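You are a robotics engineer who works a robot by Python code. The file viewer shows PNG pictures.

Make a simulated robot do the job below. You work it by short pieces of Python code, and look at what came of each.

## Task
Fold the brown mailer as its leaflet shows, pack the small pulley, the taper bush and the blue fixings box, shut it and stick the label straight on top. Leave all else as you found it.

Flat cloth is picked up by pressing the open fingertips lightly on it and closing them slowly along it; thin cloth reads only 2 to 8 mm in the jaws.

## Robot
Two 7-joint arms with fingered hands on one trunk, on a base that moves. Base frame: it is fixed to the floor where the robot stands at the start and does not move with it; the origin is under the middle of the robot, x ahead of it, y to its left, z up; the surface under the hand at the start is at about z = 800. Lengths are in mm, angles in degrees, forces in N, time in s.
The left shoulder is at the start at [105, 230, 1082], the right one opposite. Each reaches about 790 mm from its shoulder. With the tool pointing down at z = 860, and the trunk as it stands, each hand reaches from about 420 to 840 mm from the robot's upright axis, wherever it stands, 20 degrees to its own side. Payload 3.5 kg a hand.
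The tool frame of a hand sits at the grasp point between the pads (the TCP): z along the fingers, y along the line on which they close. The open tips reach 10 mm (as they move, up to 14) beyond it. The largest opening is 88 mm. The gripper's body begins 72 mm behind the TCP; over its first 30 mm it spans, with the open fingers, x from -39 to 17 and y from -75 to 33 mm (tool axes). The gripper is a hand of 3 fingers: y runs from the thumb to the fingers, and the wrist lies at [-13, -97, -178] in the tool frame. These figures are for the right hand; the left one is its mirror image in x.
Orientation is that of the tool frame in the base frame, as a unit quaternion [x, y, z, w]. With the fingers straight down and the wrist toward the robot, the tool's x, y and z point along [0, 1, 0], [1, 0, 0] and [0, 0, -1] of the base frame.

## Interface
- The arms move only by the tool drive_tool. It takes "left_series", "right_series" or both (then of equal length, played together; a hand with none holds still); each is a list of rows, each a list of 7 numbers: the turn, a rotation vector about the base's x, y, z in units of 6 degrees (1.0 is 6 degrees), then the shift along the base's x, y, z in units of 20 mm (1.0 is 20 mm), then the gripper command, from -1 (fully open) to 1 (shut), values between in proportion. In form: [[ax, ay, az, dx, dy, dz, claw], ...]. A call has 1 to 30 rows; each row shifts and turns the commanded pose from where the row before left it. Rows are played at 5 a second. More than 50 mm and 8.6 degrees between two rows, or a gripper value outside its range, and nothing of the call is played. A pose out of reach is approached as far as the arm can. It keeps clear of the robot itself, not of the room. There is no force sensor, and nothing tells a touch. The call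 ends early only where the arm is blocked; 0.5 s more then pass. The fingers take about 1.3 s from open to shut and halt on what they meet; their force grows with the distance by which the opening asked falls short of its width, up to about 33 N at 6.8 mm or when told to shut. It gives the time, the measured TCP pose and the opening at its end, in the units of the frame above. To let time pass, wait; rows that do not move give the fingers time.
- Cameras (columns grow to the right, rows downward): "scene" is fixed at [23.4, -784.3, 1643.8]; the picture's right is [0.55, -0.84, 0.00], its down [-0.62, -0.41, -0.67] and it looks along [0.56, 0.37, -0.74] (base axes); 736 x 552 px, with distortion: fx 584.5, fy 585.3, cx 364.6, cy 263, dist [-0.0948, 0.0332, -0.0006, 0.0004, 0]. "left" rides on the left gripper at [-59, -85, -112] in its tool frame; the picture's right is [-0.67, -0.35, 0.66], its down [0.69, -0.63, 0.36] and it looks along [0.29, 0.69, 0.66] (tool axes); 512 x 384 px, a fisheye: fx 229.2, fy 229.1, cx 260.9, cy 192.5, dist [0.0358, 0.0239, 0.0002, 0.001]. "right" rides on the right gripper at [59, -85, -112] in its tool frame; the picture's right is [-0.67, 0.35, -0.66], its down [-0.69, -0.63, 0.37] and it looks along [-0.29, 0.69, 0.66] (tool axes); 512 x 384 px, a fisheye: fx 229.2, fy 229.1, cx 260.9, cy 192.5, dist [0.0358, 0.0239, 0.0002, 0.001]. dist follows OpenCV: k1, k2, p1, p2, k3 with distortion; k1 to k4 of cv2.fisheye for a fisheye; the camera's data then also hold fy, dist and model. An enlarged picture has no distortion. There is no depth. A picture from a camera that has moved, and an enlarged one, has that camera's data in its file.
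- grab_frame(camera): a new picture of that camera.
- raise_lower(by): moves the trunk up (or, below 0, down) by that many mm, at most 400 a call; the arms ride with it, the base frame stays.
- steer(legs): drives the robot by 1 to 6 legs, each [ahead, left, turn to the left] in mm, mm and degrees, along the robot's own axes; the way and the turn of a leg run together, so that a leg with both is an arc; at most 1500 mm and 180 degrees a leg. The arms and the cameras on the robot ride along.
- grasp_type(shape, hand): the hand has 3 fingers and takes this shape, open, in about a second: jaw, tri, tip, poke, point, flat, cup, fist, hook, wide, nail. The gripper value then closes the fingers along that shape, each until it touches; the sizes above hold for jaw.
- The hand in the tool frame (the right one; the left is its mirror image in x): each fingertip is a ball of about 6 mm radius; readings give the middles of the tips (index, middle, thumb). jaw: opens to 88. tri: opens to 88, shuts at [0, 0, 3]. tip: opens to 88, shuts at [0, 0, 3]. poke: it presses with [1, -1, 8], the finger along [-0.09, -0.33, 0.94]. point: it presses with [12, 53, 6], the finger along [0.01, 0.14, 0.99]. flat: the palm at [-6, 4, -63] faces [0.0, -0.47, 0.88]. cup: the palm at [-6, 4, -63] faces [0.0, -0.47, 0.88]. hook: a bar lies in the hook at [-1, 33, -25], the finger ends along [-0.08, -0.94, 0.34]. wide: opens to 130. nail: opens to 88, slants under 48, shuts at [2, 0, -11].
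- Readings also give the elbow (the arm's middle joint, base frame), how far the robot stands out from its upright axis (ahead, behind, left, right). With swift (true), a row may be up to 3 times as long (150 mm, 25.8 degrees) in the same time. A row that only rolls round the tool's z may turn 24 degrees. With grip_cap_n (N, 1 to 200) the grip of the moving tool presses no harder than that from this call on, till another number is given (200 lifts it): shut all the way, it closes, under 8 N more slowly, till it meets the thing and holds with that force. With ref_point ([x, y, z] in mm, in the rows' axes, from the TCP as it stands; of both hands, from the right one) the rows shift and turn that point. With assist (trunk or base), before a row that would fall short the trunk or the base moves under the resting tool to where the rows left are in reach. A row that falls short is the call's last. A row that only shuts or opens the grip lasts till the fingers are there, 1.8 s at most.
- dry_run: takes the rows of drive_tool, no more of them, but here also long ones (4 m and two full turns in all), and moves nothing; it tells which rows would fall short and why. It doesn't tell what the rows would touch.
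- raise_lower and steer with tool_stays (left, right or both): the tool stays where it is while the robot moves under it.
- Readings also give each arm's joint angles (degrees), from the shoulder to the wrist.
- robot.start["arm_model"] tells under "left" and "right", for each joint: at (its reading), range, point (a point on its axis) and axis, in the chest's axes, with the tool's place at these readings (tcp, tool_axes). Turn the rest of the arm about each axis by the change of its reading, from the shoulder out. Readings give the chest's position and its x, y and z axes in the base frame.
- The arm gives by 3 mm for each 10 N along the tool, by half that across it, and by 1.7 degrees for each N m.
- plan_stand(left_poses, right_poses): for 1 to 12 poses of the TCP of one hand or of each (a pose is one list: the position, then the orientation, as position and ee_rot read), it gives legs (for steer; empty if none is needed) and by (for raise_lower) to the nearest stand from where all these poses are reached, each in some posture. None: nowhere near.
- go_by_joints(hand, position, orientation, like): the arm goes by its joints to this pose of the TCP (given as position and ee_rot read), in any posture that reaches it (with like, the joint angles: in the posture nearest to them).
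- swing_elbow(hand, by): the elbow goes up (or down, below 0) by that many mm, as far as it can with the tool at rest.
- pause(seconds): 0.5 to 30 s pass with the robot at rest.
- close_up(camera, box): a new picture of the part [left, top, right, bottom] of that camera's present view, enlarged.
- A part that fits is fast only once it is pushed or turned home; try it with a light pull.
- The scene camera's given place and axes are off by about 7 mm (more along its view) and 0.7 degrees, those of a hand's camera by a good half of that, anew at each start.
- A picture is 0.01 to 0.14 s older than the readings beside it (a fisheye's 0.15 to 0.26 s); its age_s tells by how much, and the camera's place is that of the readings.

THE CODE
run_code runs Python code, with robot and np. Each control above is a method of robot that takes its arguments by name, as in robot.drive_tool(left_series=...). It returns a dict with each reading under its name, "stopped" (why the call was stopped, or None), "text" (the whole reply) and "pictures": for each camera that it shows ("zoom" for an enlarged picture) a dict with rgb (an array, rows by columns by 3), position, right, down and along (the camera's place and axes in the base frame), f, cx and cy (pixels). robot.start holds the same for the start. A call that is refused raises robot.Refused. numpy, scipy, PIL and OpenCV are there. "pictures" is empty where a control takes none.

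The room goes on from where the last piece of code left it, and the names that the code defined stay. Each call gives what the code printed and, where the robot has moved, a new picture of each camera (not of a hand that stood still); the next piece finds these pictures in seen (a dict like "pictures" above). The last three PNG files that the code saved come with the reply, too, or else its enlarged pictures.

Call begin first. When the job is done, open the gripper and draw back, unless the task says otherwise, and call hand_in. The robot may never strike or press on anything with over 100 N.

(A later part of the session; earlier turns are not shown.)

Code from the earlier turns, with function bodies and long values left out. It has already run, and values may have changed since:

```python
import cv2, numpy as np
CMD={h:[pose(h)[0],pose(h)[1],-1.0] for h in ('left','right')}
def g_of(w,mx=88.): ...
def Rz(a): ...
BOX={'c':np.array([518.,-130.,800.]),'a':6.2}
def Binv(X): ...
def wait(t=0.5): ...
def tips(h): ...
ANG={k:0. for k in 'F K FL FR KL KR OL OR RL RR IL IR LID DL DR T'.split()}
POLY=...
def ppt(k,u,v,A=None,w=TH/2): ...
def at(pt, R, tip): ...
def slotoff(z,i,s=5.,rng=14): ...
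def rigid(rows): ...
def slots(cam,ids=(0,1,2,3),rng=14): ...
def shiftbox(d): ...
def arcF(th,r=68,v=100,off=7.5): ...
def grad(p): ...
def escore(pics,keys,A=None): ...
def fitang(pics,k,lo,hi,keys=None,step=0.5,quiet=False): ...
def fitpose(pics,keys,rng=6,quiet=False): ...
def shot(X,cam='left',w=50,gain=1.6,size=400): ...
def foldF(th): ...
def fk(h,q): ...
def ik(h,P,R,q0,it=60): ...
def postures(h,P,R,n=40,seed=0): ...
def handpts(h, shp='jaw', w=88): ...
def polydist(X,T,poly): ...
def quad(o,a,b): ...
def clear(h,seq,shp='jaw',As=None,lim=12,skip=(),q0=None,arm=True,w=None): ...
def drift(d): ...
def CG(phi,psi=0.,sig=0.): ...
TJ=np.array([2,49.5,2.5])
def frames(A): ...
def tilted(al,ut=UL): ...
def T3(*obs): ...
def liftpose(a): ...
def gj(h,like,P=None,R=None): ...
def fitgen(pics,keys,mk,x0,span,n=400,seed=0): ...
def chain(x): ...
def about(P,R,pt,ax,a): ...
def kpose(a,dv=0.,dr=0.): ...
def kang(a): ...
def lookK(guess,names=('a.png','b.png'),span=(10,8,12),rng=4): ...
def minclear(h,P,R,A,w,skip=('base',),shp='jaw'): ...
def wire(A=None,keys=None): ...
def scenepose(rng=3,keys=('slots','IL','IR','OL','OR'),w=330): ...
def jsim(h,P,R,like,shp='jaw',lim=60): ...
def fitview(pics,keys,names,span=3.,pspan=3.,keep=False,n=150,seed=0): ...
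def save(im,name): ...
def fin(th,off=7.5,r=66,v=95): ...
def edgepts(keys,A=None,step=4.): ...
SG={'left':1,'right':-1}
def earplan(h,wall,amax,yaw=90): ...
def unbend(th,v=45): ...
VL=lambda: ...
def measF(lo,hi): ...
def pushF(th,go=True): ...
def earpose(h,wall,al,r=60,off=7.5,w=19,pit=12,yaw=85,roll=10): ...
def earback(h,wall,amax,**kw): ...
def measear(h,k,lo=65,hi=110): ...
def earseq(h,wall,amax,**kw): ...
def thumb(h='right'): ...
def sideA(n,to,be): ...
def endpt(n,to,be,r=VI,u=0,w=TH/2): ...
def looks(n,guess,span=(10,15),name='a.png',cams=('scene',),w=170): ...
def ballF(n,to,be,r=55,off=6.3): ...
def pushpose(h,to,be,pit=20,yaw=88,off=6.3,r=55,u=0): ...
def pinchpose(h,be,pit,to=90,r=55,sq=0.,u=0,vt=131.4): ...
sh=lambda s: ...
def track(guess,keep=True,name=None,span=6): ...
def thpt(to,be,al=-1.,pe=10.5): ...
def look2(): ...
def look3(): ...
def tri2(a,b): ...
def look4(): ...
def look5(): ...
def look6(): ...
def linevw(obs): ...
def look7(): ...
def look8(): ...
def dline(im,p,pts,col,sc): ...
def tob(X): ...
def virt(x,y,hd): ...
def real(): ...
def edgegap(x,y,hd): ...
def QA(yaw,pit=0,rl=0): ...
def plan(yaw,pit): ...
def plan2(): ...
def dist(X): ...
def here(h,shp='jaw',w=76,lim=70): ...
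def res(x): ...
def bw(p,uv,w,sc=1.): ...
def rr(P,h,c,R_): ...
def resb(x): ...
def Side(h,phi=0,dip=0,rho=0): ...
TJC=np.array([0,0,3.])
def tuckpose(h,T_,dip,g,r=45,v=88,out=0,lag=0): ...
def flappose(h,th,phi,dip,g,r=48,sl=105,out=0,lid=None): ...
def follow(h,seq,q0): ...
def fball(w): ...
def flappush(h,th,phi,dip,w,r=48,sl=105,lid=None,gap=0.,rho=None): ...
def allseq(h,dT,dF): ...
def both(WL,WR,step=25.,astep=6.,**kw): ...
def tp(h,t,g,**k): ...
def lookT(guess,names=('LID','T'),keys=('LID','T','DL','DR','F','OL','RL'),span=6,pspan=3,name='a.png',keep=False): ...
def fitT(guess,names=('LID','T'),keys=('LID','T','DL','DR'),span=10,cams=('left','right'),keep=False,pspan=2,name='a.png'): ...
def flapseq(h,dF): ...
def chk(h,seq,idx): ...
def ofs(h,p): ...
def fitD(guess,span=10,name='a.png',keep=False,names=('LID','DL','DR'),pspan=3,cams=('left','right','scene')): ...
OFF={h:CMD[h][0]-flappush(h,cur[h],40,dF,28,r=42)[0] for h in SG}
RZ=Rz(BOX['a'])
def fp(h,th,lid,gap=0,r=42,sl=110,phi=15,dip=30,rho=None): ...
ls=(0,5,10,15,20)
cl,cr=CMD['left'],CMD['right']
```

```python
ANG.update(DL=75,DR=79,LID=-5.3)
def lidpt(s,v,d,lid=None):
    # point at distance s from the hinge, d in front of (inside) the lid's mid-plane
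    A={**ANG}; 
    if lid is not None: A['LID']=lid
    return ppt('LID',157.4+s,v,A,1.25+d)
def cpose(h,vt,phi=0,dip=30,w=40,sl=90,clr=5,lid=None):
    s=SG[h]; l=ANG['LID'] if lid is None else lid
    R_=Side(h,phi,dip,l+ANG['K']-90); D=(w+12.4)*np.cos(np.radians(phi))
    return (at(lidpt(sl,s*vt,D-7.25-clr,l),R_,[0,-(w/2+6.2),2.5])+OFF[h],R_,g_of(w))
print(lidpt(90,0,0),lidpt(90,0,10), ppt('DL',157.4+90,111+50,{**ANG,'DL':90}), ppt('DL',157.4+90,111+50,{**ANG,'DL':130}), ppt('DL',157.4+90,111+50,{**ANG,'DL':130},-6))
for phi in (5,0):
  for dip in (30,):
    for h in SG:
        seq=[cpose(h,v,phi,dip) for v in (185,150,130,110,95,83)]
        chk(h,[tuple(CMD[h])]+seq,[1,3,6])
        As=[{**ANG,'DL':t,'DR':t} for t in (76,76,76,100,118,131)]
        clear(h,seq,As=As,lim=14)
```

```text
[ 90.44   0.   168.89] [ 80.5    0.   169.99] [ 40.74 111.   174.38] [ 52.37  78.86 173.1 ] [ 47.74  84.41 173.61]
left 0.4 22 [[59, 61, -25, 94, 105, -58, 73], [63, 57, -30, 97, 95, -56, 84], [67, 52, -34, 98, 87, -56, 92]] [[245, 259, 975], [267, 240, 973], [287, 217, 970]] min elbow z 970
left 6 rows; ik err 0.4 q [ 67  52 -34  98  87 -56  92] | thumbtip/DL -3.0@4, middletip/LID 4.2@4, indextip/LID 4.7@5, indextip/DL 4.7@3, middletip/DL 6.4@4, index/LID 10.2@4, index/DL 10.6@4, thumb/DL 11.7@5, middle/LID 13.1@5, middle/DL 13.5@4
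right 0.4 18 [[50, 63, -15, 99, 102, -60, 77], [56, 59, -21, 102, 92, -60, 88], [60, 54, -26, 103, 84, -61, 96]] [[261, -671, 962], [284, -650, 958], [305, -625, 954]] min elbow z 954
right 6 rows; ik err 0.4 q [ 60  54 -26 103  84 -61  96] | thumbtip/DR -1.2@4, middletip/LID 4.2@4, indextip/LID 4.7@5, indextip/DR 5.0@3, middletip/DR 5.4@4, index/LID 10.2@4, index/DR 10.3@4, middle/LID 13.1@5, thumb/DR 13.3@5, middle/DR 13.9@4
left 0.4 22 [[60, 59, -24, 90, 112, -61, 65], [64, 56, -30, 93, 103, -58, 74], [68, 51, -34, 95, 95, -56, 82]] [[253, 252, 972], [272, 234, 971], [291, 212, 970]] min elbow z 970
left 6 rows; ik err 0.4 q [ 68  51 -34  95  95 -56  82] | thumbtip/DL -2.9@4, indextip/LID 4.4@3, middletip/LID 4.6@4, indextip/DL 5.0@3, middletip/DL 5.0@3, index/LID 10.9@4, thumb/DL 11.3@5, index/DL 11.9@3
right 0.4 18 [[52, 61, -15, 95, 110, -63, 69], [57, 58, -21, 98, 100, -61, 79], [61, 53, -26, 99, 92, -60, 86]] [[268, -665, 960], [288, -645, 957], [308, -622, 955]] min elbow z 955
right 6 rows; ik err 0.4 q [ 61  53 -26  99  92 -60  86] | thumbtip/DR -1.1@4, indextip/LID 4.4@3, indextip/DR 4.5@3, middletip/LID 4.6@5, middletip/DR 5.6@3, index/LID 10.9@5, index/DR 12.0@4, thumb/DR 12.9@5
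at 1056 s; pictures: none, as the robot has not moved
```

```python
both([cpose('left',190)],[cpose('right',190)],step=15,astep=4)
both([cpose('left',137)],[cpose('right',137)],step=10)
wait(0.5)
A=fitD({},span=6,names=('LID','DL','DR'),pspan=3)
for h in SG: print(h,np.round([Binv(t) for t in tips(h)],1).tolist())
```

```text
left pos [595.8  -7.5 971. ] err [ 1.2 -0.3 -1.1] rot err [ 0.2 -0.   0. ] w 35.5 j [ 59  60 -22  91 113 -62  66] elb [251 255 973]
right pos [ 597.2 -393.   972.3] err [-0.5  0.5  0.2] rot err [0.1 0.4 0. ] w 35.3 j [ 51  62 -13  96 110 -65  71] elb [ 263 -667  958]
left pos [594.  -61.5 969.6] err [-1.  -1.3 -2.5] rot err [ 0.1 -0.1  0.1] w 38.1 j [ 63  56 -28  94 103 -59  75] elb [268 239 970]
right pos [ 598.2 -340.5  972.3] err [0.9 0.  0.2] rot err [ 0.1  0.3 -0. ] w 38.5 j [ 56  58 -19  99 100 -62  80] elb [ 287 -649  954]
view fit: shift [ 1.  -0.9 -1. ] turn -0.15 {'LID': -3.9, 'DL': 76.9, 'DR': 77.9} score 1684
left [[101.7, 133.2, 168.7], [100.3, 140.7, 155.8], [50.0, 136.4, 170.6]]
right [[103.6, -136.2, 172.0], [102.4, -143.5, 159.4], [52.1, -138.8, 173.5]]
at 1060 s; pictures: scene, right, left, a.png
```

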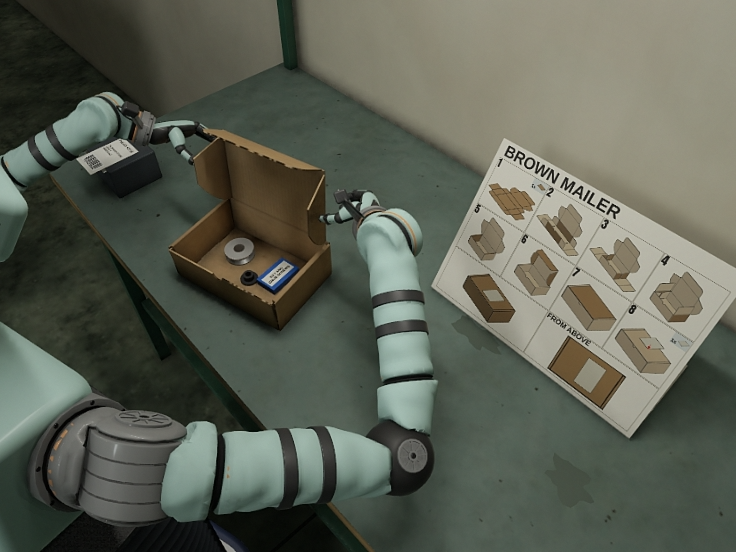

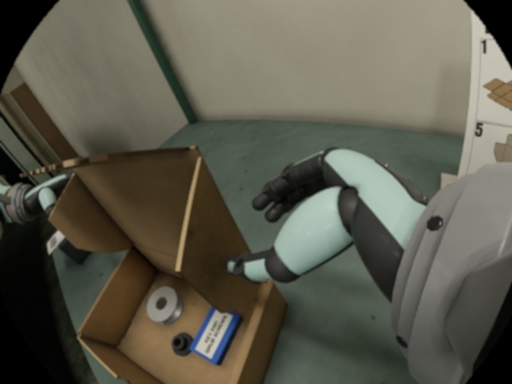

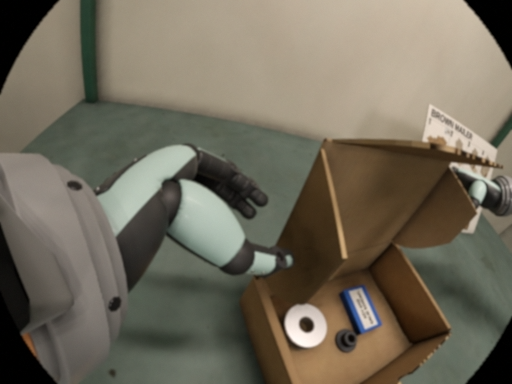

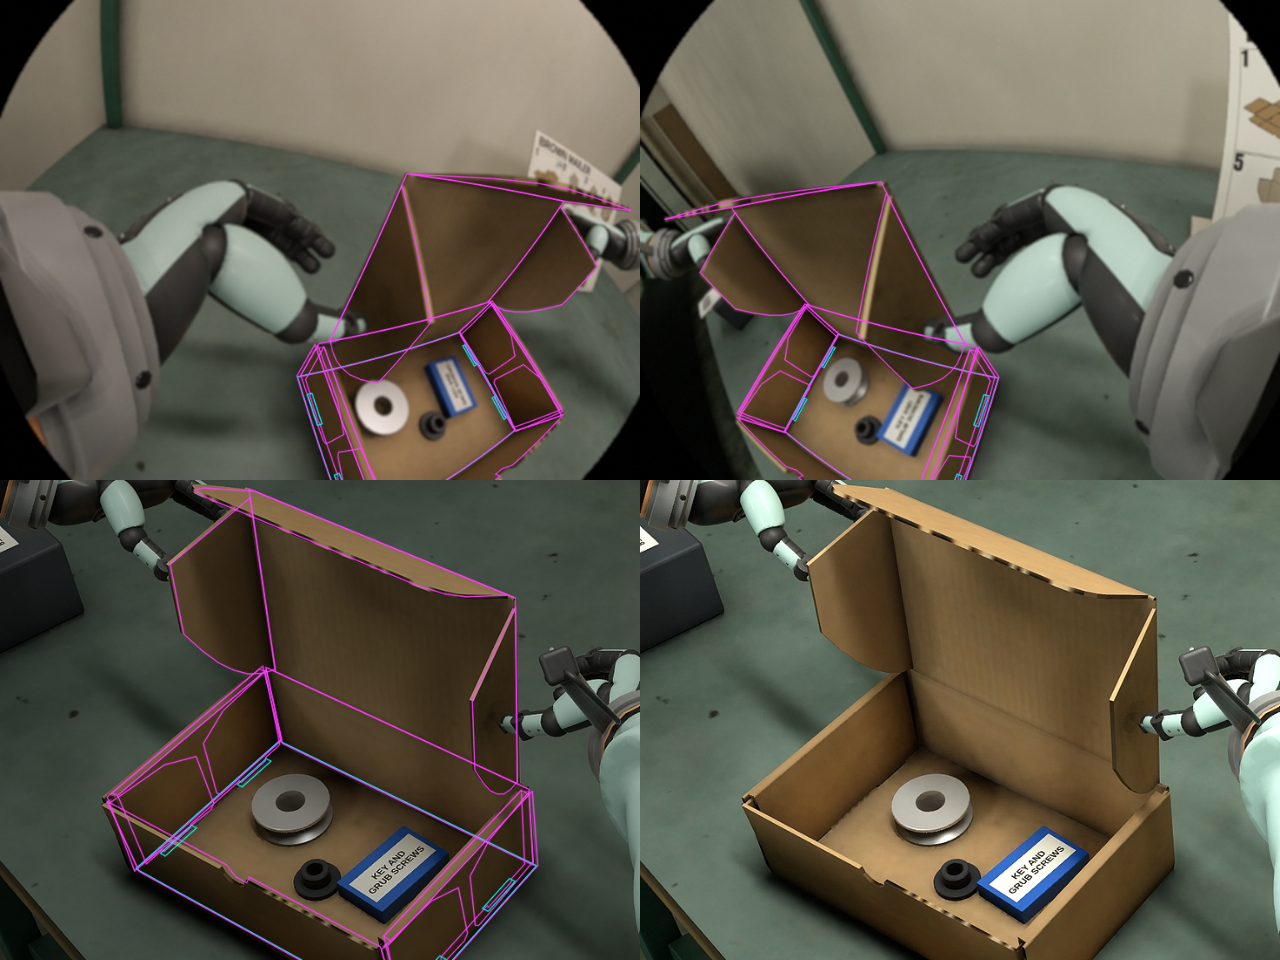

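```python
both([cpose('left',103)],[cpose('right',103)],step=5)
A=fitD({'DL':110,'DR':110},span=10,names=('LID','DL','DR'),pspan=3)
for h in SG: print(h,np.round([Binv(t) for t in tips(h)],1).tolist())
```

```text
left pos [596.8 -91.9 971.3] err [ 1.5  2.3 -0.8] rot err [ 0.1 -0.1  0.1] w 40.3 j [ 66  54 -30  96  98 -58  80] elb [281 222 971]
right pos [ 596.9 -307.5  971.6] err [-0.1 -1.  -0.5] rot err [ 0.1  0.1 -0.1] w 39.6 j [ 58  55 -23 100  95 -62  85] elb [ 299 -634  954]
view fit: shift [ 0.8 -1.6 -0.5] turn -0.63 {'LID': -3.9, 'DL': 106.2, 'DR': 113.8} score 1550
left [[104.2, 102.5, 170.5], [102.7, 109.9, 157.6], [51.8, 105.5, 171.6]]
right [[102.6, -103.1, 171.3], [101.4, -110.4, 158.8], [49.6, -107.7, 172.7]]
at 1061 s; pictures: scene, right, left, a.png
```

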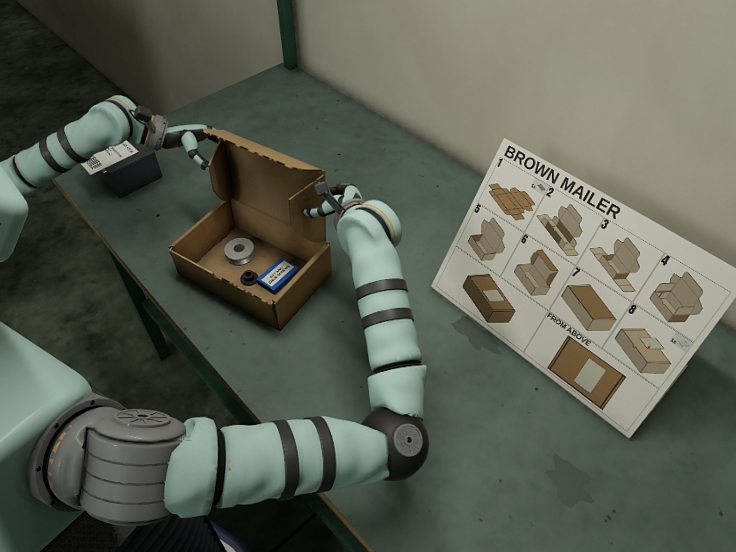

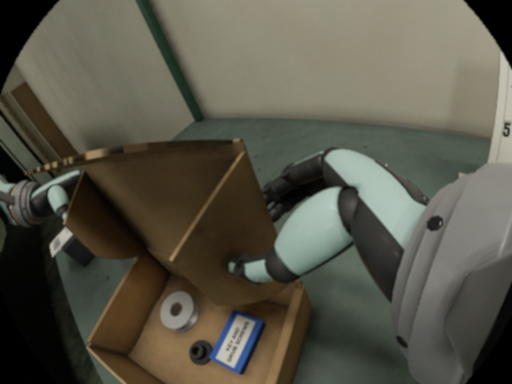

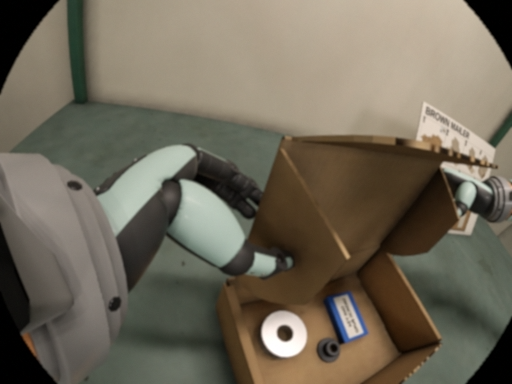

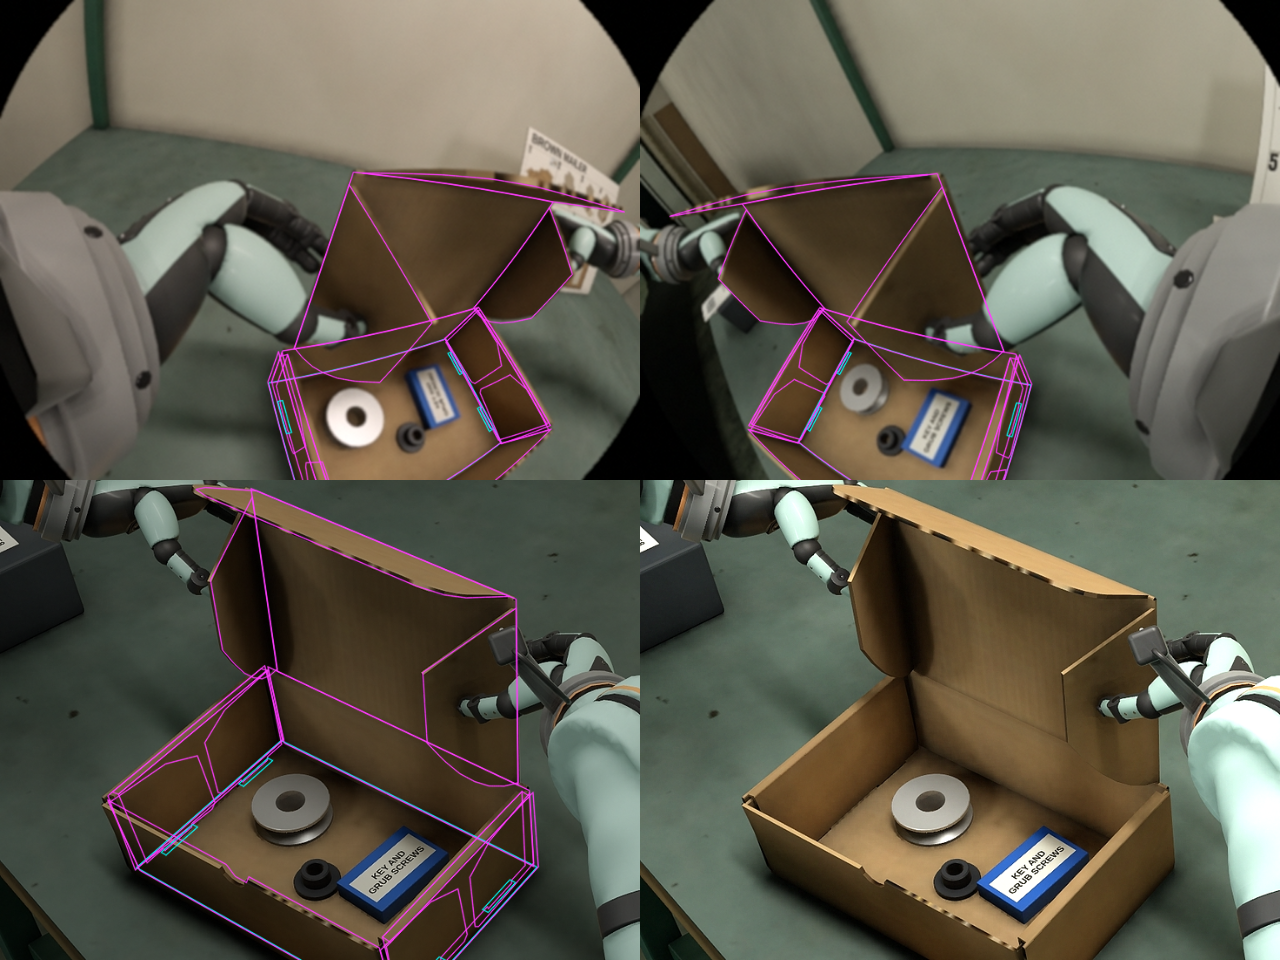

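```python
both([cpose('left',85,clr=2)],[cpose('right',89,clr=2)],step=4)
A=fitD({'DL':127,'DR':127},span=10,names=('LID','DL','DR'),pspan=3)
for h in SG: print(h,np.round([Binv(t) for t in tips(h)],1).tolist())
```

```text
left pos [ 590.2 -112.1  973.7] err [-2.3  0.1  1.3] rot err [ 0.3 -0.1  0.1] w 40.7 j [ 67  52 -32  97  95 -58  84] elb [286 218 969]
right pos [ 594.8 -293.   973. ] err [ 0.9 -0.5  0.6] rot err [0.1 0.1 0. ] w 40.1 j [ 60  54 -24 101  93 -62  87] elb [ 305 -629  953]
view fit: shift [-1.4 -1.1 -0.6] turn -0.11 {'LID': -4.9, 'DL': 129.6, 'DR': 128.5} score 1445
left [[97.4, 82.3, 172.9], [96.0, 89.8, 160.0], [43.9, 85.6, 175.3]]
right [[100.6, -88.5, 172.8], [99.5, -95.9, 160.2], [47.9, -91.4, 174.1]]
at 1063 s; pictures: scene, right, left, a.png
```

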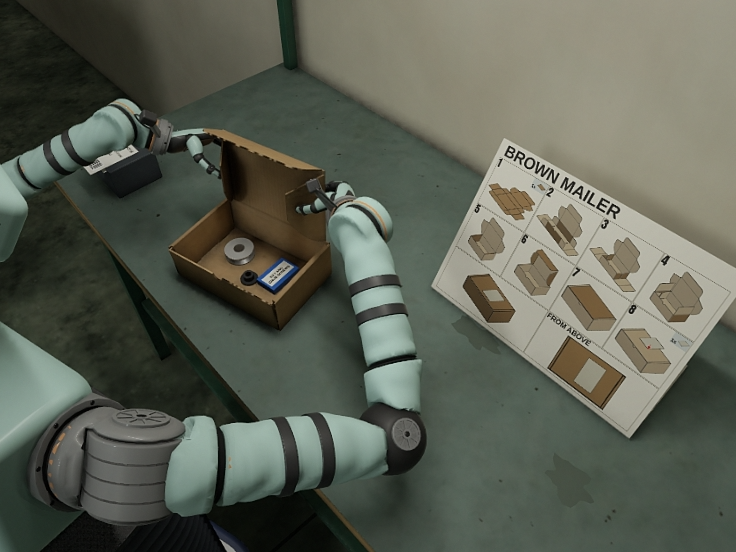

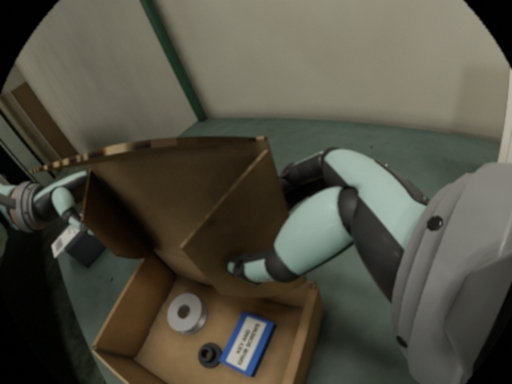

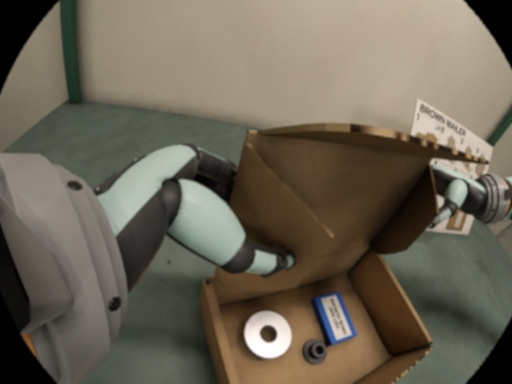

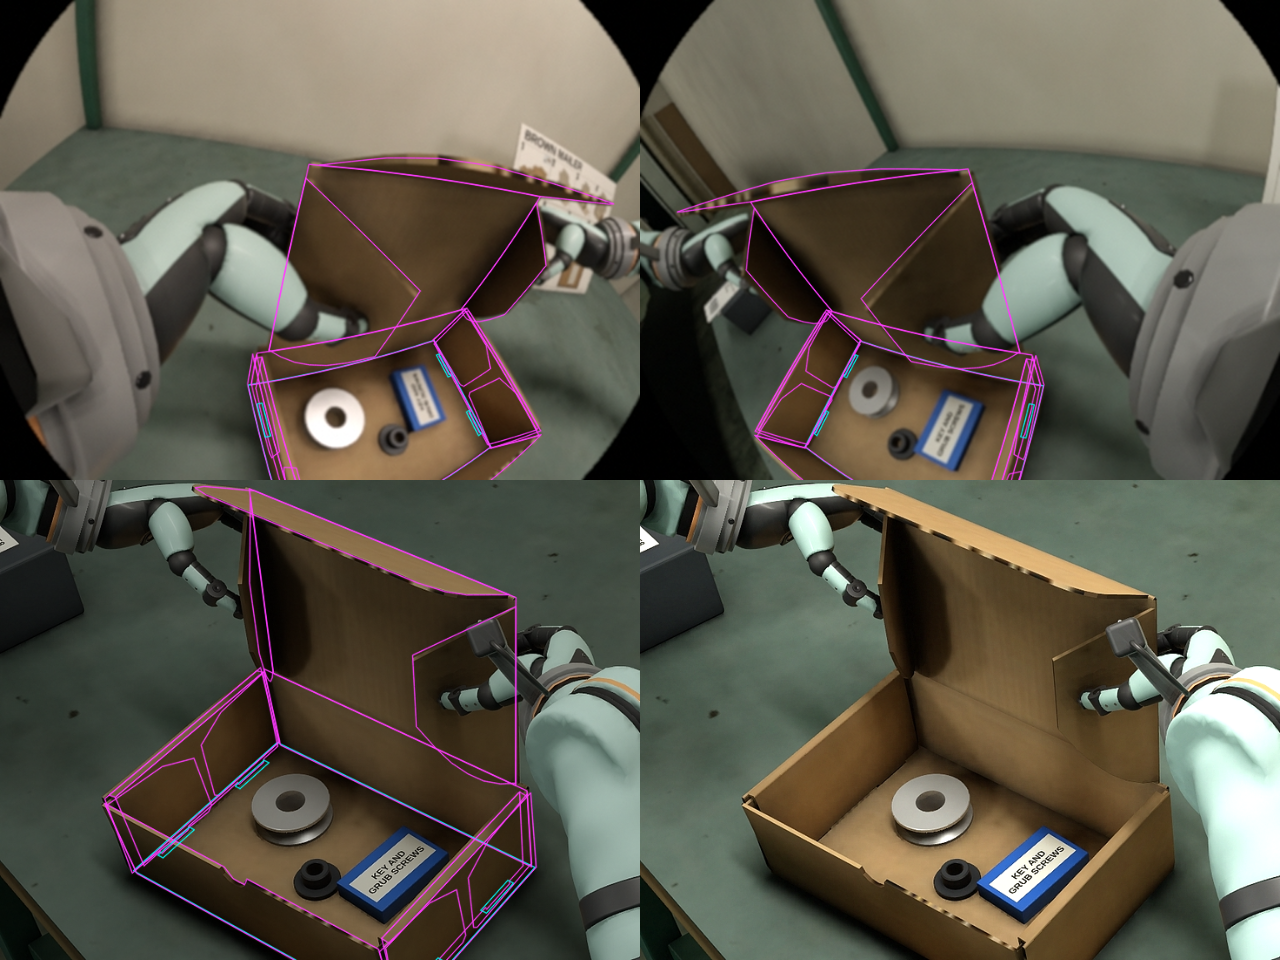

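```python
both([cpose('left',105,clr=4),cpose('left',145)],[cpose('right',105,clr=4),cpose('right',145)],step=6)
wait(1.0)
A=fitD({'DL':86,'DR':86},span=10,names=('LID','DL','DR'),pspan=3)
```

```text
left pos [595.1 -52.8 971.8] err [ 0.1 -0.6 -0.3] rot err [ 0.1 -0.1  0.1] w 39.0 j [ 63  57 -27  94 105 -59  73] elb [263 241 971]
right pos [ 597.2 -348.9  971.6] err [-0.2 -0.4 -0.5] rot err [ 0.   0.3 -0.2] w 39.5 j [ 55  58 -18  99 102 -63  78] elb [ 284 -648  953]
view fit: shift [ 1.8  0.5 -2. ] turn 0.41 {'LID': -5.8, 'DL': 85.6, 'DR': 87.3} score 1761
at 1066 s; pictures: scene, right, left, a.png
```

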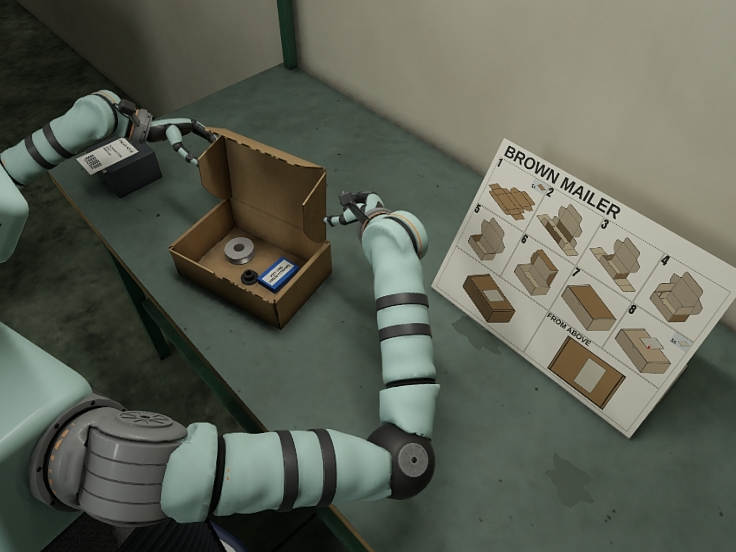

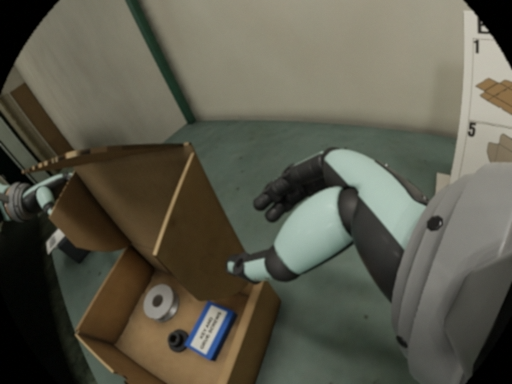

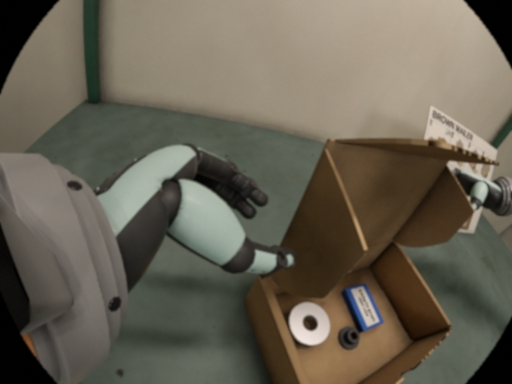

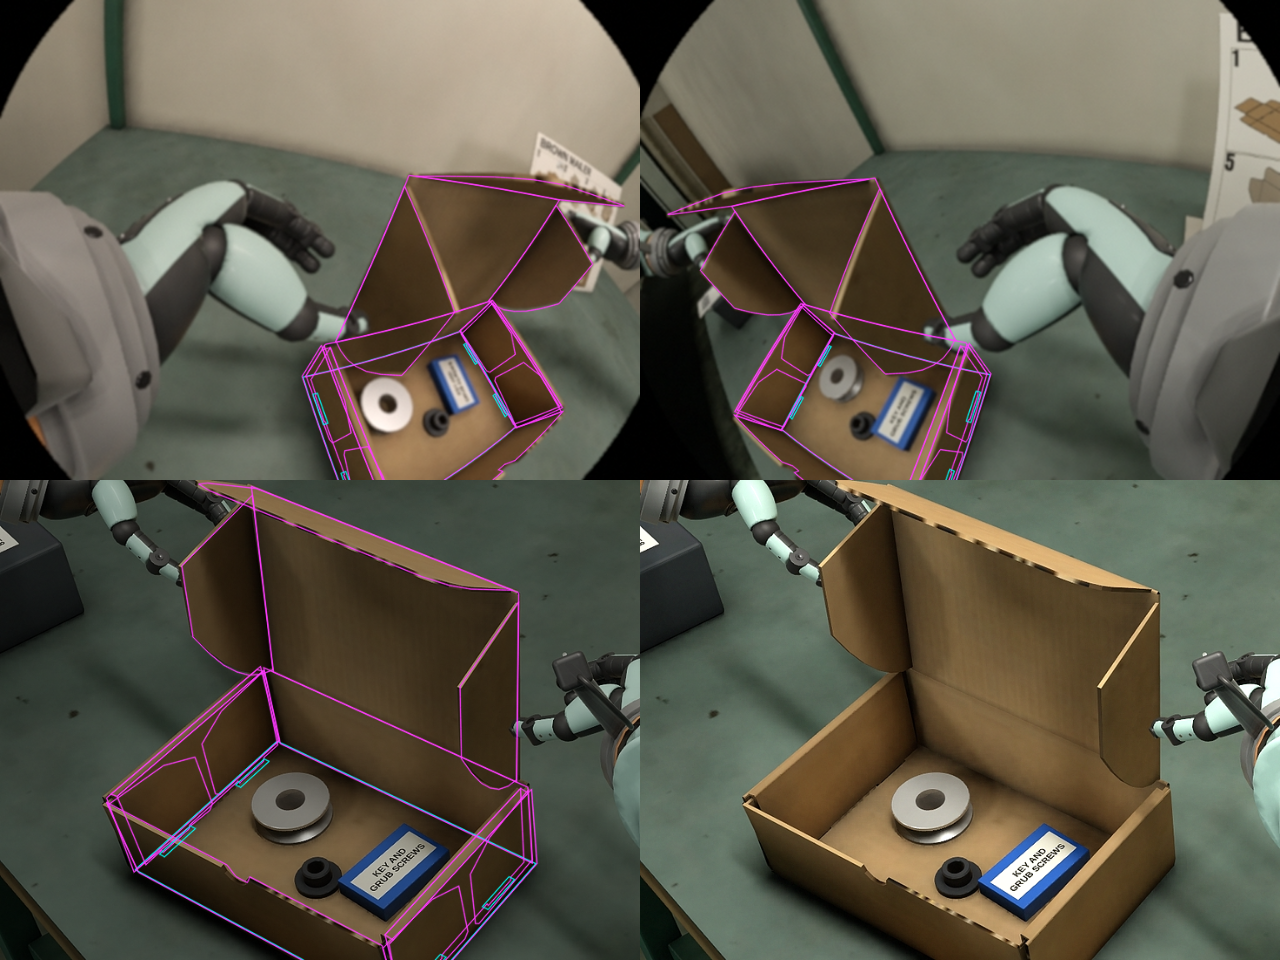

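```python
ANG.update(DL=86,DR=87,LID=-5.8)
VT={'left':97,'right':100}
ls=(-5.8,10,25,40,50,58)
for h in SG:
    seq=[cpose(h,145,sl=105),cpose(h,VT[h],sl=105)]+[cpose(h,VT[h],sl=105,clr=0,lid=l) for l in ls]
    chk(h,[tuple(CMD[h])]+seq,[1,2,5,7,8])
    As=[{**ANG}]+[{**ANG,'DL':115,'DR':115}]+[{**ANG,'DL':115,'DR':115,'LID':l} for l in ls]
    clear(h,seq,As=As,lim=20)
```

```text
left 0.3 25 [[65, 57, -28, 92, 107, -61, 74], [69, 53, -32, 94, 99, -59, 82], [46, 53, -23, 116, 64, -34, 71], [32, 49, -25, 118, 44, -4, 46], [31, 49, -29, 115, 38, 9, 39]] [[273, 239, 978], [292, 219, 978], [220, 244, 903], [167, 241, 859], [160, 241, 856]] min elbow z 856
left 8 rows; ik err 0.4 q [ 31  49 -29 115  38   9  39] | thumbtip/DL -3.3@1, indextip/LID -0.6@2, middletip/LID -0.4@7, middletip/DL 4.7@2, index/LID 5.9@2, index/DL 7.1@7, indextip/DL 8.2@7, middle/LID 9.4@2, middle/DL 9.4@2, thumb/RL 11.2@7, thumb/IL 11.2@7, thumb/DL 11.7@1, thumbtip/RL 12.2@7, thumbtip/IL 12.2@7, thumb/OL 14.5@7, thumb/FL 14.7@7, thumbtip/FL 15.7@7, thumbtip/OL 15.9@7
right 0.4 21 [[57, 59, -18, 97, 104, -65, 79], [61, 55, -23, 99, 96, -63, 86], [38, 51, -13, 120, 65, -40, 71], [25, 48, -17, 121, 48, -7, 41], [24, 50, -22, 119, 42, 8, 33]] [[290, -649, 961], [309, -629, 960], [233, -647, 882], [176, -649, 848], [171, -655, 851]] min elbow z 848
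right 8 rows; ik err 0.4 q [ 24  50 -22 119  42   8  33] | indextip/LID -0.6@2, middletip/LID -0.4@7, middletip/DR 1.1@2, thumbtip/DR 1.2@1, indextip/DR 5.0@2, index/LID 5.9@7, index/DR 6.0@7, middle/LID 10.2@6, middle/DR 10.2@6, thumb/RR 10.9@7, thumb/IR 10.9@7, thumbtip/RR 11.9@7, thumbtip/IR 11.9@7, thumb/OR 12.8@7, thumbtip/OR 13.8@7, forearm/table 14.8@7, thumb/FR 15.1@7, thumbtip/FR 16.1@7, thumb/DR 16.2@1
at 1066 s; pictures: none, as the robot has not moved
```

```python
def hpose(h,vt,lid,rho,phi=0,dip=30,w=40,sf=90,clr=0):
    s=SG[h]; R_=Side(h,phi,dip,rho); m=1 if h=='right' else -1
    fb=[np.array([5*m,w/2+6.2,2.5]),np.array([-9*m,w/2+6.2,3.])]; tb=np.array([0,-(w/2+6.2),2.5])
    n=RZ.apply(lidpt(0,0,0,lid)-lidpt(0,0,1,lid))  # outward normal
    k=int(np.argmin([R_.apply(f)@n for f in fb]))
    P=at(lidpt(sf,0,-7.25-clr,lid),R_,fb[k])
    vv=Binv(P+R_.apply(tb))[1]; P=P+RZ.apply([0,s*vt-vv,0])
    return (P+OFF[h],R_,g_of(w))
ls=(-5.8,10,25,40,50,60)
rh=lambda l: -6.8+0.55*(l+5.8)
for h in SG:
    seq=[hpose(h,145,-5.8,-6.8,clr=5),hpose(h,VT[h],-5.8,-6.8,clr=5)]+[hpose(h,VT[h],l,rh(l)) for l in ls]
    chk(h,[tuple(CMD[h])]+seq,[1,2,5,7,8])
    As=[{**ANG}]+[{**ANG,'DL':115,'DR':115}]+[{**ANG,'DL':115,'DR':115,'LID':l} for l in ls]
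    clear(h,seq,As=As,lim=20)
    for p_,l in zip(seq[2:],ls):
        t=Binv(p_[0]+p_[1].apply([0,-26.2,2.5]))-lidpt(0,0,0,l); es=lidpt(1,0,0,l)-lidpt(0,0,0,l); ed=lidpt(0,0,1,l)-lidpt(0,0,0,l)
        print(l,'thumb s,d',round(t@es),round(t@ed),end='; ')
    print()
```

```text
left 0.1 21 [[64, 57, -28, 93, 106, -60, 74], [68, 53, -32, 94, 99, -58, 81], [53, 57, -26, 114, 76, -44, 82], [39, 53, -22, 122, 58, -33, 74], [34, 51, -22, 123, 52, -26, 68]] [[271, 239, 974], [290, 219, 974], [238, 250, 936], [192, 251, 887], [173, 247, 869]] min elbow z 869
left 8 rows; ik err 0.2 q [ 34  51 -22 123  52 -26  68] | thumbtip/DL -5.8@7, indextip/LID -0.6@2, middletip/LID -0.4@2, middletip/DL 4.7@2, index/LID 5.9@2, index/DL 7.1@2, thumb/DL 7.1@7, indextip/DL 8.2@2, middle/LID 9.4@2, middle/DL 9.4@2
-5.8 thumb s,d 98 45; 10 thumb s,d 104 44; 25 thumb s,d 110 42; 40 thumb s,d 116 39; 50 thumb s,d 120 37; 60 thumb s,d 123 34; 
right 0.1 18 [[56, 58, -18, 98, 103, -64, 78], [60, 55, -23, 99, 96, -63, 85], [44, 55, -16, 118, 75, -50, 83], [31, 50, -13, 126, 59, -38, 72], [26, 48, -13, 126, 54, -31, 65]] [[288, -649, 957], [306, -629, 956], [253, -655, 914], [202, -653, 866], [181, -650, 851]] min elbow z 851
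right 8 rows; ik err 0.2 q [ 26  48 -13 126  54 -31  65] | thumbtip/DR -1.3@7, indextip/LID -0.6@2, middletip/LID -0.4@4, middletip/DR 1.1@2, indextip/DR 5.0@2, index/LID 5.9@2, index/DR 6.0@2, middle/LID 10.2@2, middle/DR 10.2@2, thumb/DR 11.6@7
-5.8 thumb s,d 98 45; 10 thumb s,d 104 44; 25 thumb s,d 110 42; 40 thumb s,d 116 39; 50 thumb s,d 120 37; 60 thumb s,d 123 34;
at 1066 s; pictures: none, as the robot has not moved
```

```python
def HP(h,l,vt=None,clr=0): return hpose(h,VT[h] if vt is None else vt,l,rh(l),w=40+0.1*(l+5.8),sf=86,clr=clr)
both([HP('left',-5.8,145,5),HP('left',-5.8,None,5)],[HP('right',-5.8,145,5),HP('right',-5.8,None,5)],step=6)
ls=(-5.8,0,6,12,18,25)
both([HP('left',l) for l in ls],[HP('right',l) for l in ls],step=5)
A=fitD({'DL':113,'DR':113,'LID':23},span=10,names=('LID','DL','DR'),pspan=6)
```

```text
left pos [ 597.7 -102.1  978.5] err [ 1.1 -1.9  2.4] rot err [ 0.  -0.1  0.1] w 40.7 j [ 67  53 -32  96  98 -58  82] elb [286 218 972]
right pos [ 597.6 -303.5  975.9] err [-0.7  0.  -0.2] rot err [ 0.2 -0.3 -0.1] w 40.4 j [ 60  55 -23 100  95 -62  86] elb [ 302 -632  955]
left pos [541.7 -99.7 967.5] err [-0.2  0.9  1.9] rot err [-0.1 -0.1 -0.1] w 43.0 j [ 51  55 -24 114  76 -46  81] elb [235 249 929]
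right pos [ 544.2 -303.8  966.2] err [0.7 0.2 0.6] rot err [-0.1  0.  -0.1] w 43.3 j [ 44  55 -16 118  74 -51  84] elb [ 251 -655  912]
view fit: shift [-13.9   0.7  -1.2] turn -0.27 {'LID': 14.1, 'DL': 110.3, 'DR': 111.4} score 1528
at 1072 s; pictures: scene, right, left, a.png
```

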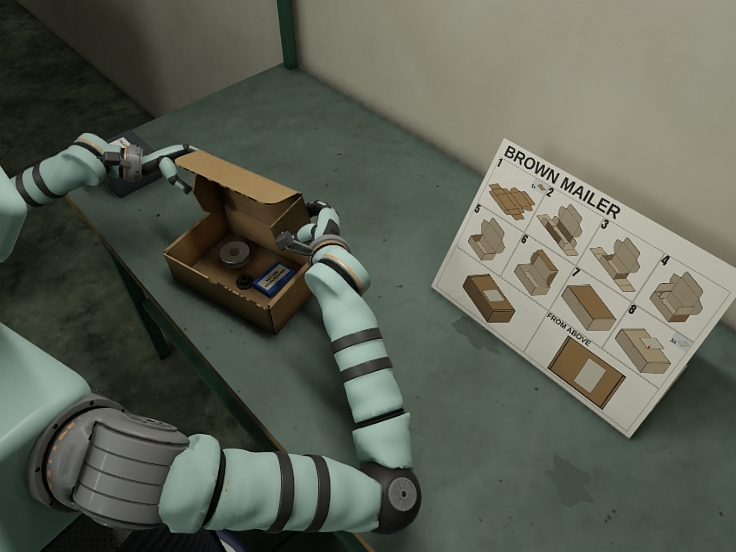

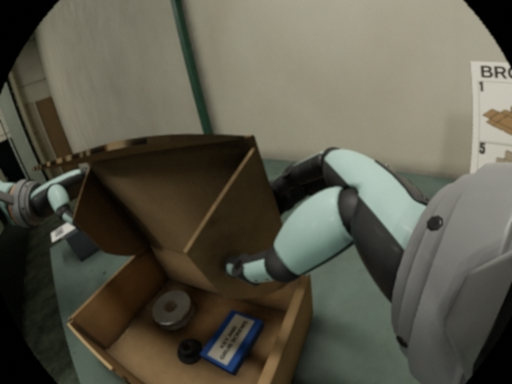

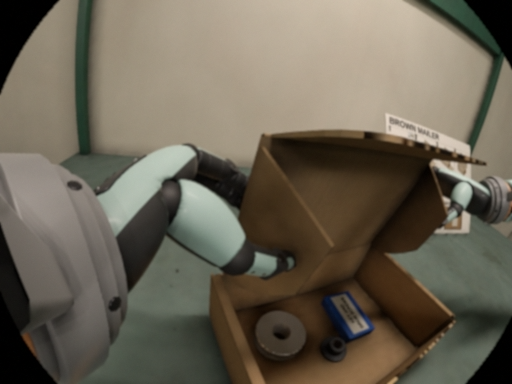

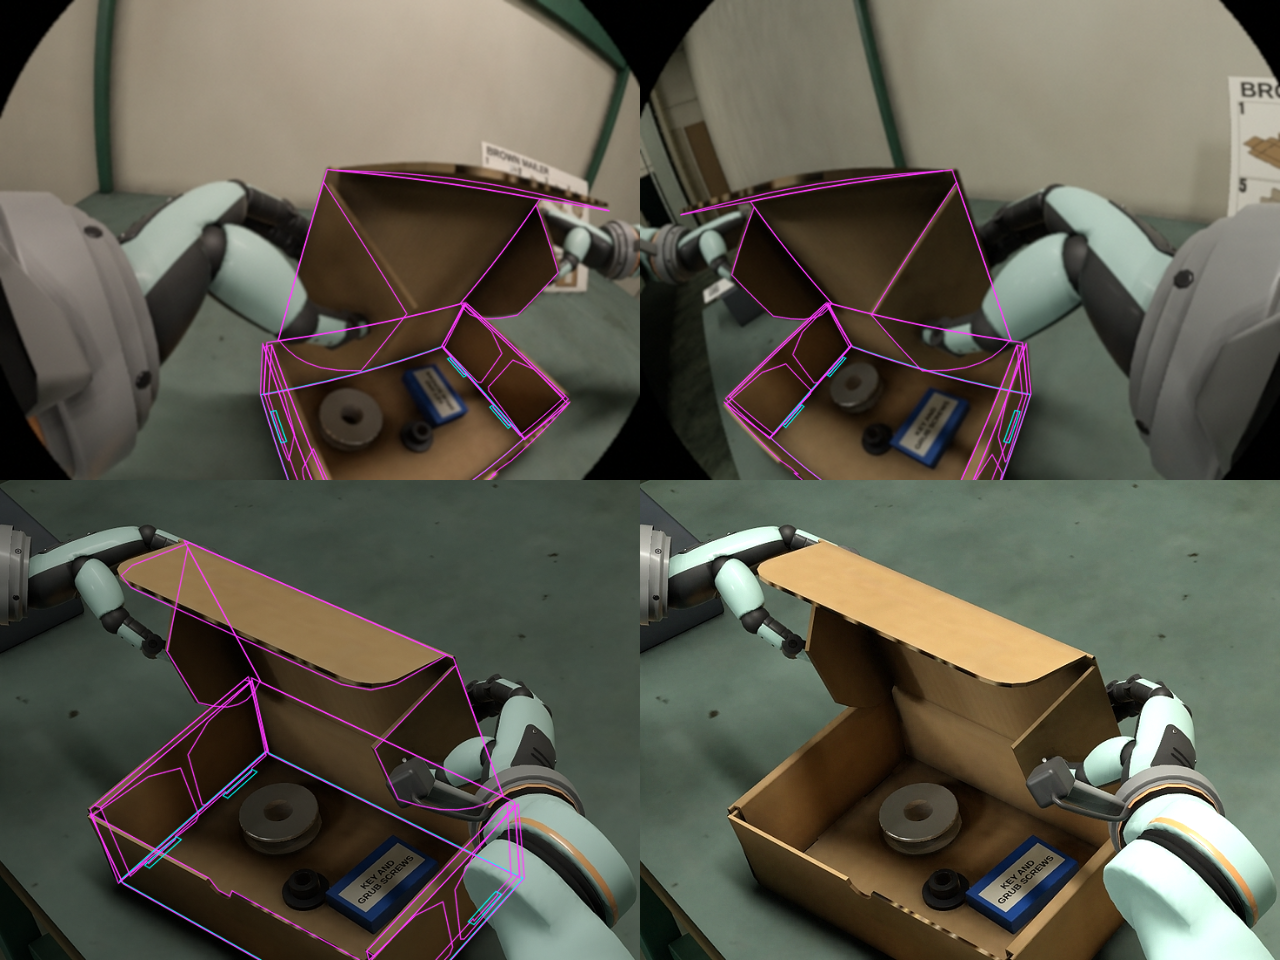

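```python
shiftbox([-13.9,0.3,-0.2]); RZ=Rz(BOX['a']); ANG.update(LID=15)
rh2=lambda l: 10.1+0.45*(l-15)
def HP(h,l,vt=None,clr=0,sf=82): return hpose(h,VT[h] if vt is None else vt,l,rh2(l),w=43+0.08*(l-15),sf=sf,clr=clr)
for h in SG: print(h,np.round(HP(h,15)[0]-CMD[h][0],1))
ls=(17,22,28,34,40)
for h in SG: chk(h,[tuple(CMD[h])]+[HP(h,l) for l in ls+(50,57)],[1,5,7])
both([HP('left',l) for l in ls],[HP('right',l) for l in ls],step=4)
A=fitD({'DL':113,'DR':113,'LID':36},span=10,names=('LID','DL','DR'),pspan=6)
```

```text
left [ 2.   0.2 -0.2]
right [ 1.3  0.2 -0.2]
left 0.4 21 [[51, 54, -24, 113, 76, -45, 79], [40, 52, -21, 121, 63, -37, 73], [32, 49, -20, 123, 55, -28, 64]] [[234, 244, 923], [195, 246, 886], [165, 243, 861]] min elbow z 861
right 0.4 17 [[43, 54, -16, 118, 74, -49, 82], [32, 50, -13, 125, 61, -41, 75], [25, 47, -13, 127, 54, -32, 65]] [[248, -652, 908], [207, -652, 871], [173, -648, 847]] min elbow z 847
left pos [ 508.  -100.9  947. ] err [-1.6 -0.3  0.7] rot err [-0.1  0.2 -0. ] w 47.3 j [ 39  52 -20 122  63 -37  74] elb [193 248 885]
right pos [ 510.9 -303.5  946.8] err [0.4 0.4 0.5] rot err [0.  0.  0.1] w 45.4 j [ 32  50 -12 126  61 -42  75] elb [ 210 -653  868]
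view fit: shift [-15.2  -1.5  -0.9] turn -0.07 {'LID': 28.3, 'DL': 109.3, 'DR': 113.1} score 1426
at 1075 s; pictures: scene, right, left, a.png
```

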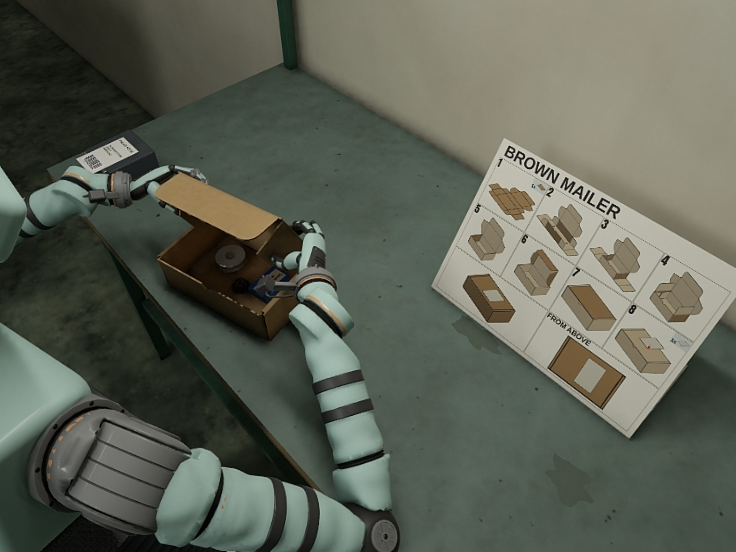

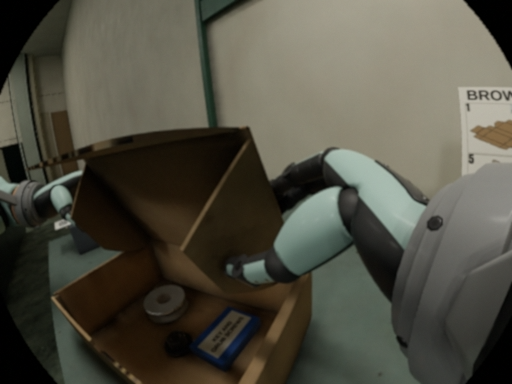

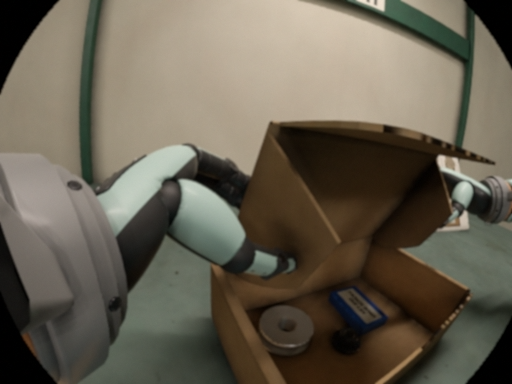

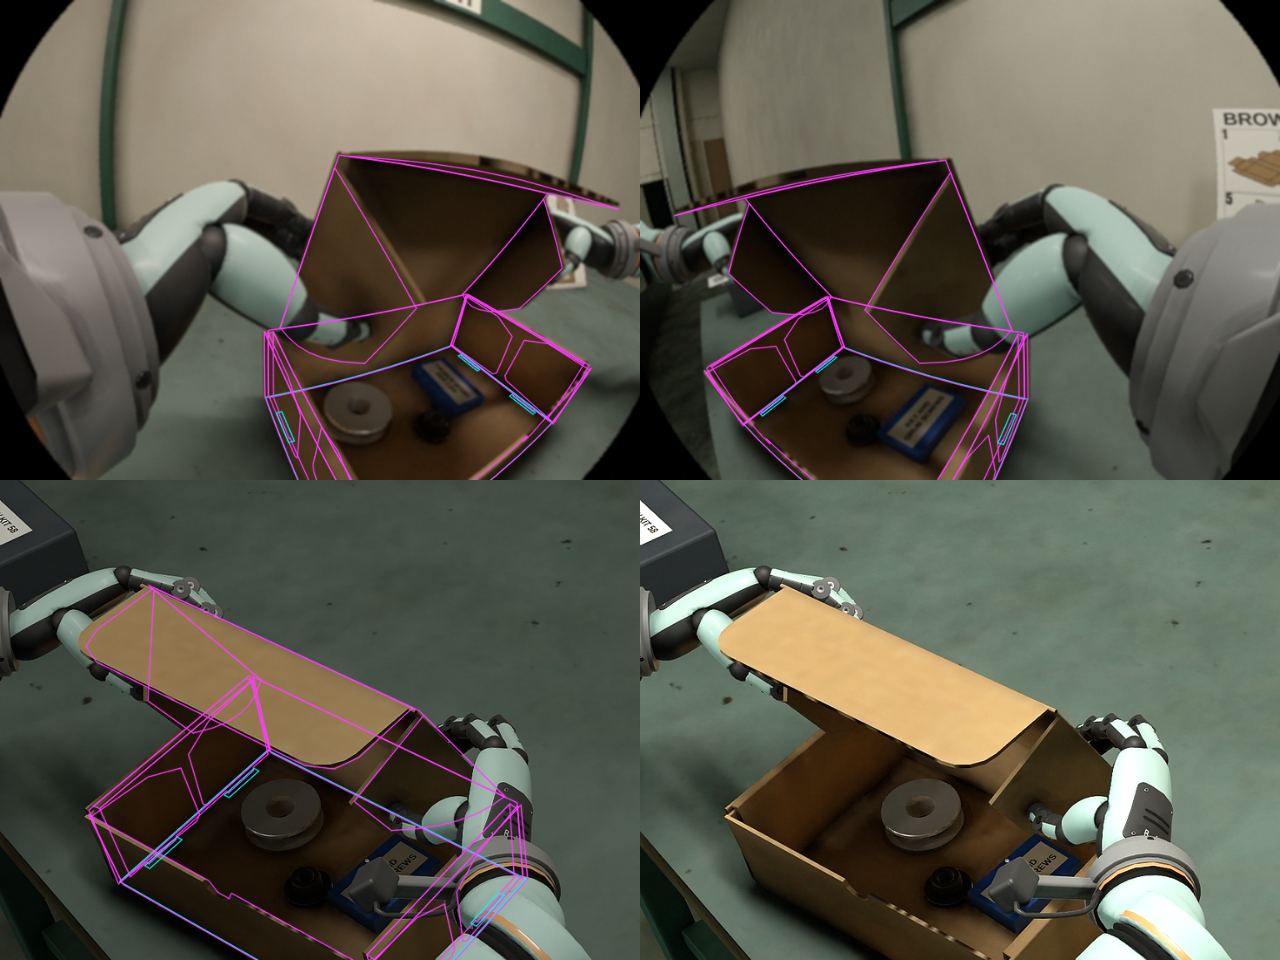

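```python
shiftbox([-15.2,-1.0,-0.07]); RZ=Rz(BOX['a']); ANG.update(LID=28.5)
hinge=lidpt(0,0,0); print(hinge, BOX)
def arc(h,da,du=0):
    P,R=about(CMD[h][0],CMD[h][1],hinge,[0,-1,0],da); return (P+RZ.apply([du,0,0]),R,CMD[h][2])
for h in SG:
    print(np.round([Binv(t) for t in tips(h)]).tolist())
    das=(5,10,15,20,25,29); seq=[arc(h,d) for d in das]
    chk(h,[tuple(CMD[h])]+seq,[1,3,5,6])
    clear(h,seq,As=[{**ANG,'DL':113,'DR':113,'LID':28.5+d} for d in das],lim=25)
    print(np.round(Binv(seq[-1][0])))
```

```text
[80.56  0.   79.44] {'c': array([ 490.34, -200.87,  800.4 ]), 'a': np.float64(0.19691048485508011)}
[[43.0, 95.0, 160.0], [48.0, 102.0, 148.0], [-8.0, 97.0, 135.0]]
Traceback (most recent call last):
  File "code236", line 8, in <module>
    chk(h,[tuple(CMD[h])]+seq,[1,3,5,6])
    ~~~^^^^^^^^^^^^^^^^^^^^^^^^^^^^^^^^^
  File "code211", line 4, in chk
    me,mm,Qs=follow(h,seq,ST['r'][h+'_joint angles']); print(h,round(me,1),round(mm),np.round(Qs[idx]).astype(int).tolist(),[np.round(fk(h,q)[2][3]).astype(int).tolist() for q in Qs[idx]],'min elbow z',round(min(fk(h,q)[2][3][2] for q in Qs)))
             ~~~~~~^^^^^^^^^^^^^^^^^^^^^^^^^^^^^^^^^^
  File "code197", line 14, in follow
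    q,e=ik(h,p,r_,q); me=max(me,e); mm=min(mm,np.minimum(q-RNGs[h][:,0],RNGs[h][:,1]-q).min()); Qs.append(q.copy())
        ~~^^^^^^^^^^
TypeError: 'numpy.ndarray' object is not callable
at 1075 s; pictures: none, as the robot has not moved
```

```python
HINGE=lidpt(0,0,0)
print(type(ik),type(fk))
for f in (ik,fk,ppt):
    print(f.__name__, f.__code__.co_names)
import linecache
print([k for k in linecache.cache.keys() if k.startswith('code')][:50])
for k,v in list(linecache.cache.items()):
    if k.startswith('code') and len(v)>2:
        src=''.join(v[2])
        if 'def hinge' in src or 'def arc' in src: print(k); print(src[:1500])
```

```text
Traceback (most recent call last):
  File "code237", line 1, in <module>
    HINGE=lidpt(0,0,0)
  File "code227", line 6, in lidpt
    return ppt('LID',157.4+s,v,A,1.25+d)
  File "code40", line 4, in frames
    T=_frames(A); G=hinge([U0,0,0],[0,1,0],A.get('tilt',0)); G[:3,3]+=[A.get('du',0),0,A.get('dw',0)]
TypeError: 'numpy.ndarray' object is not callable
at 1075 s; pictures: none, as the robot has not moved
```

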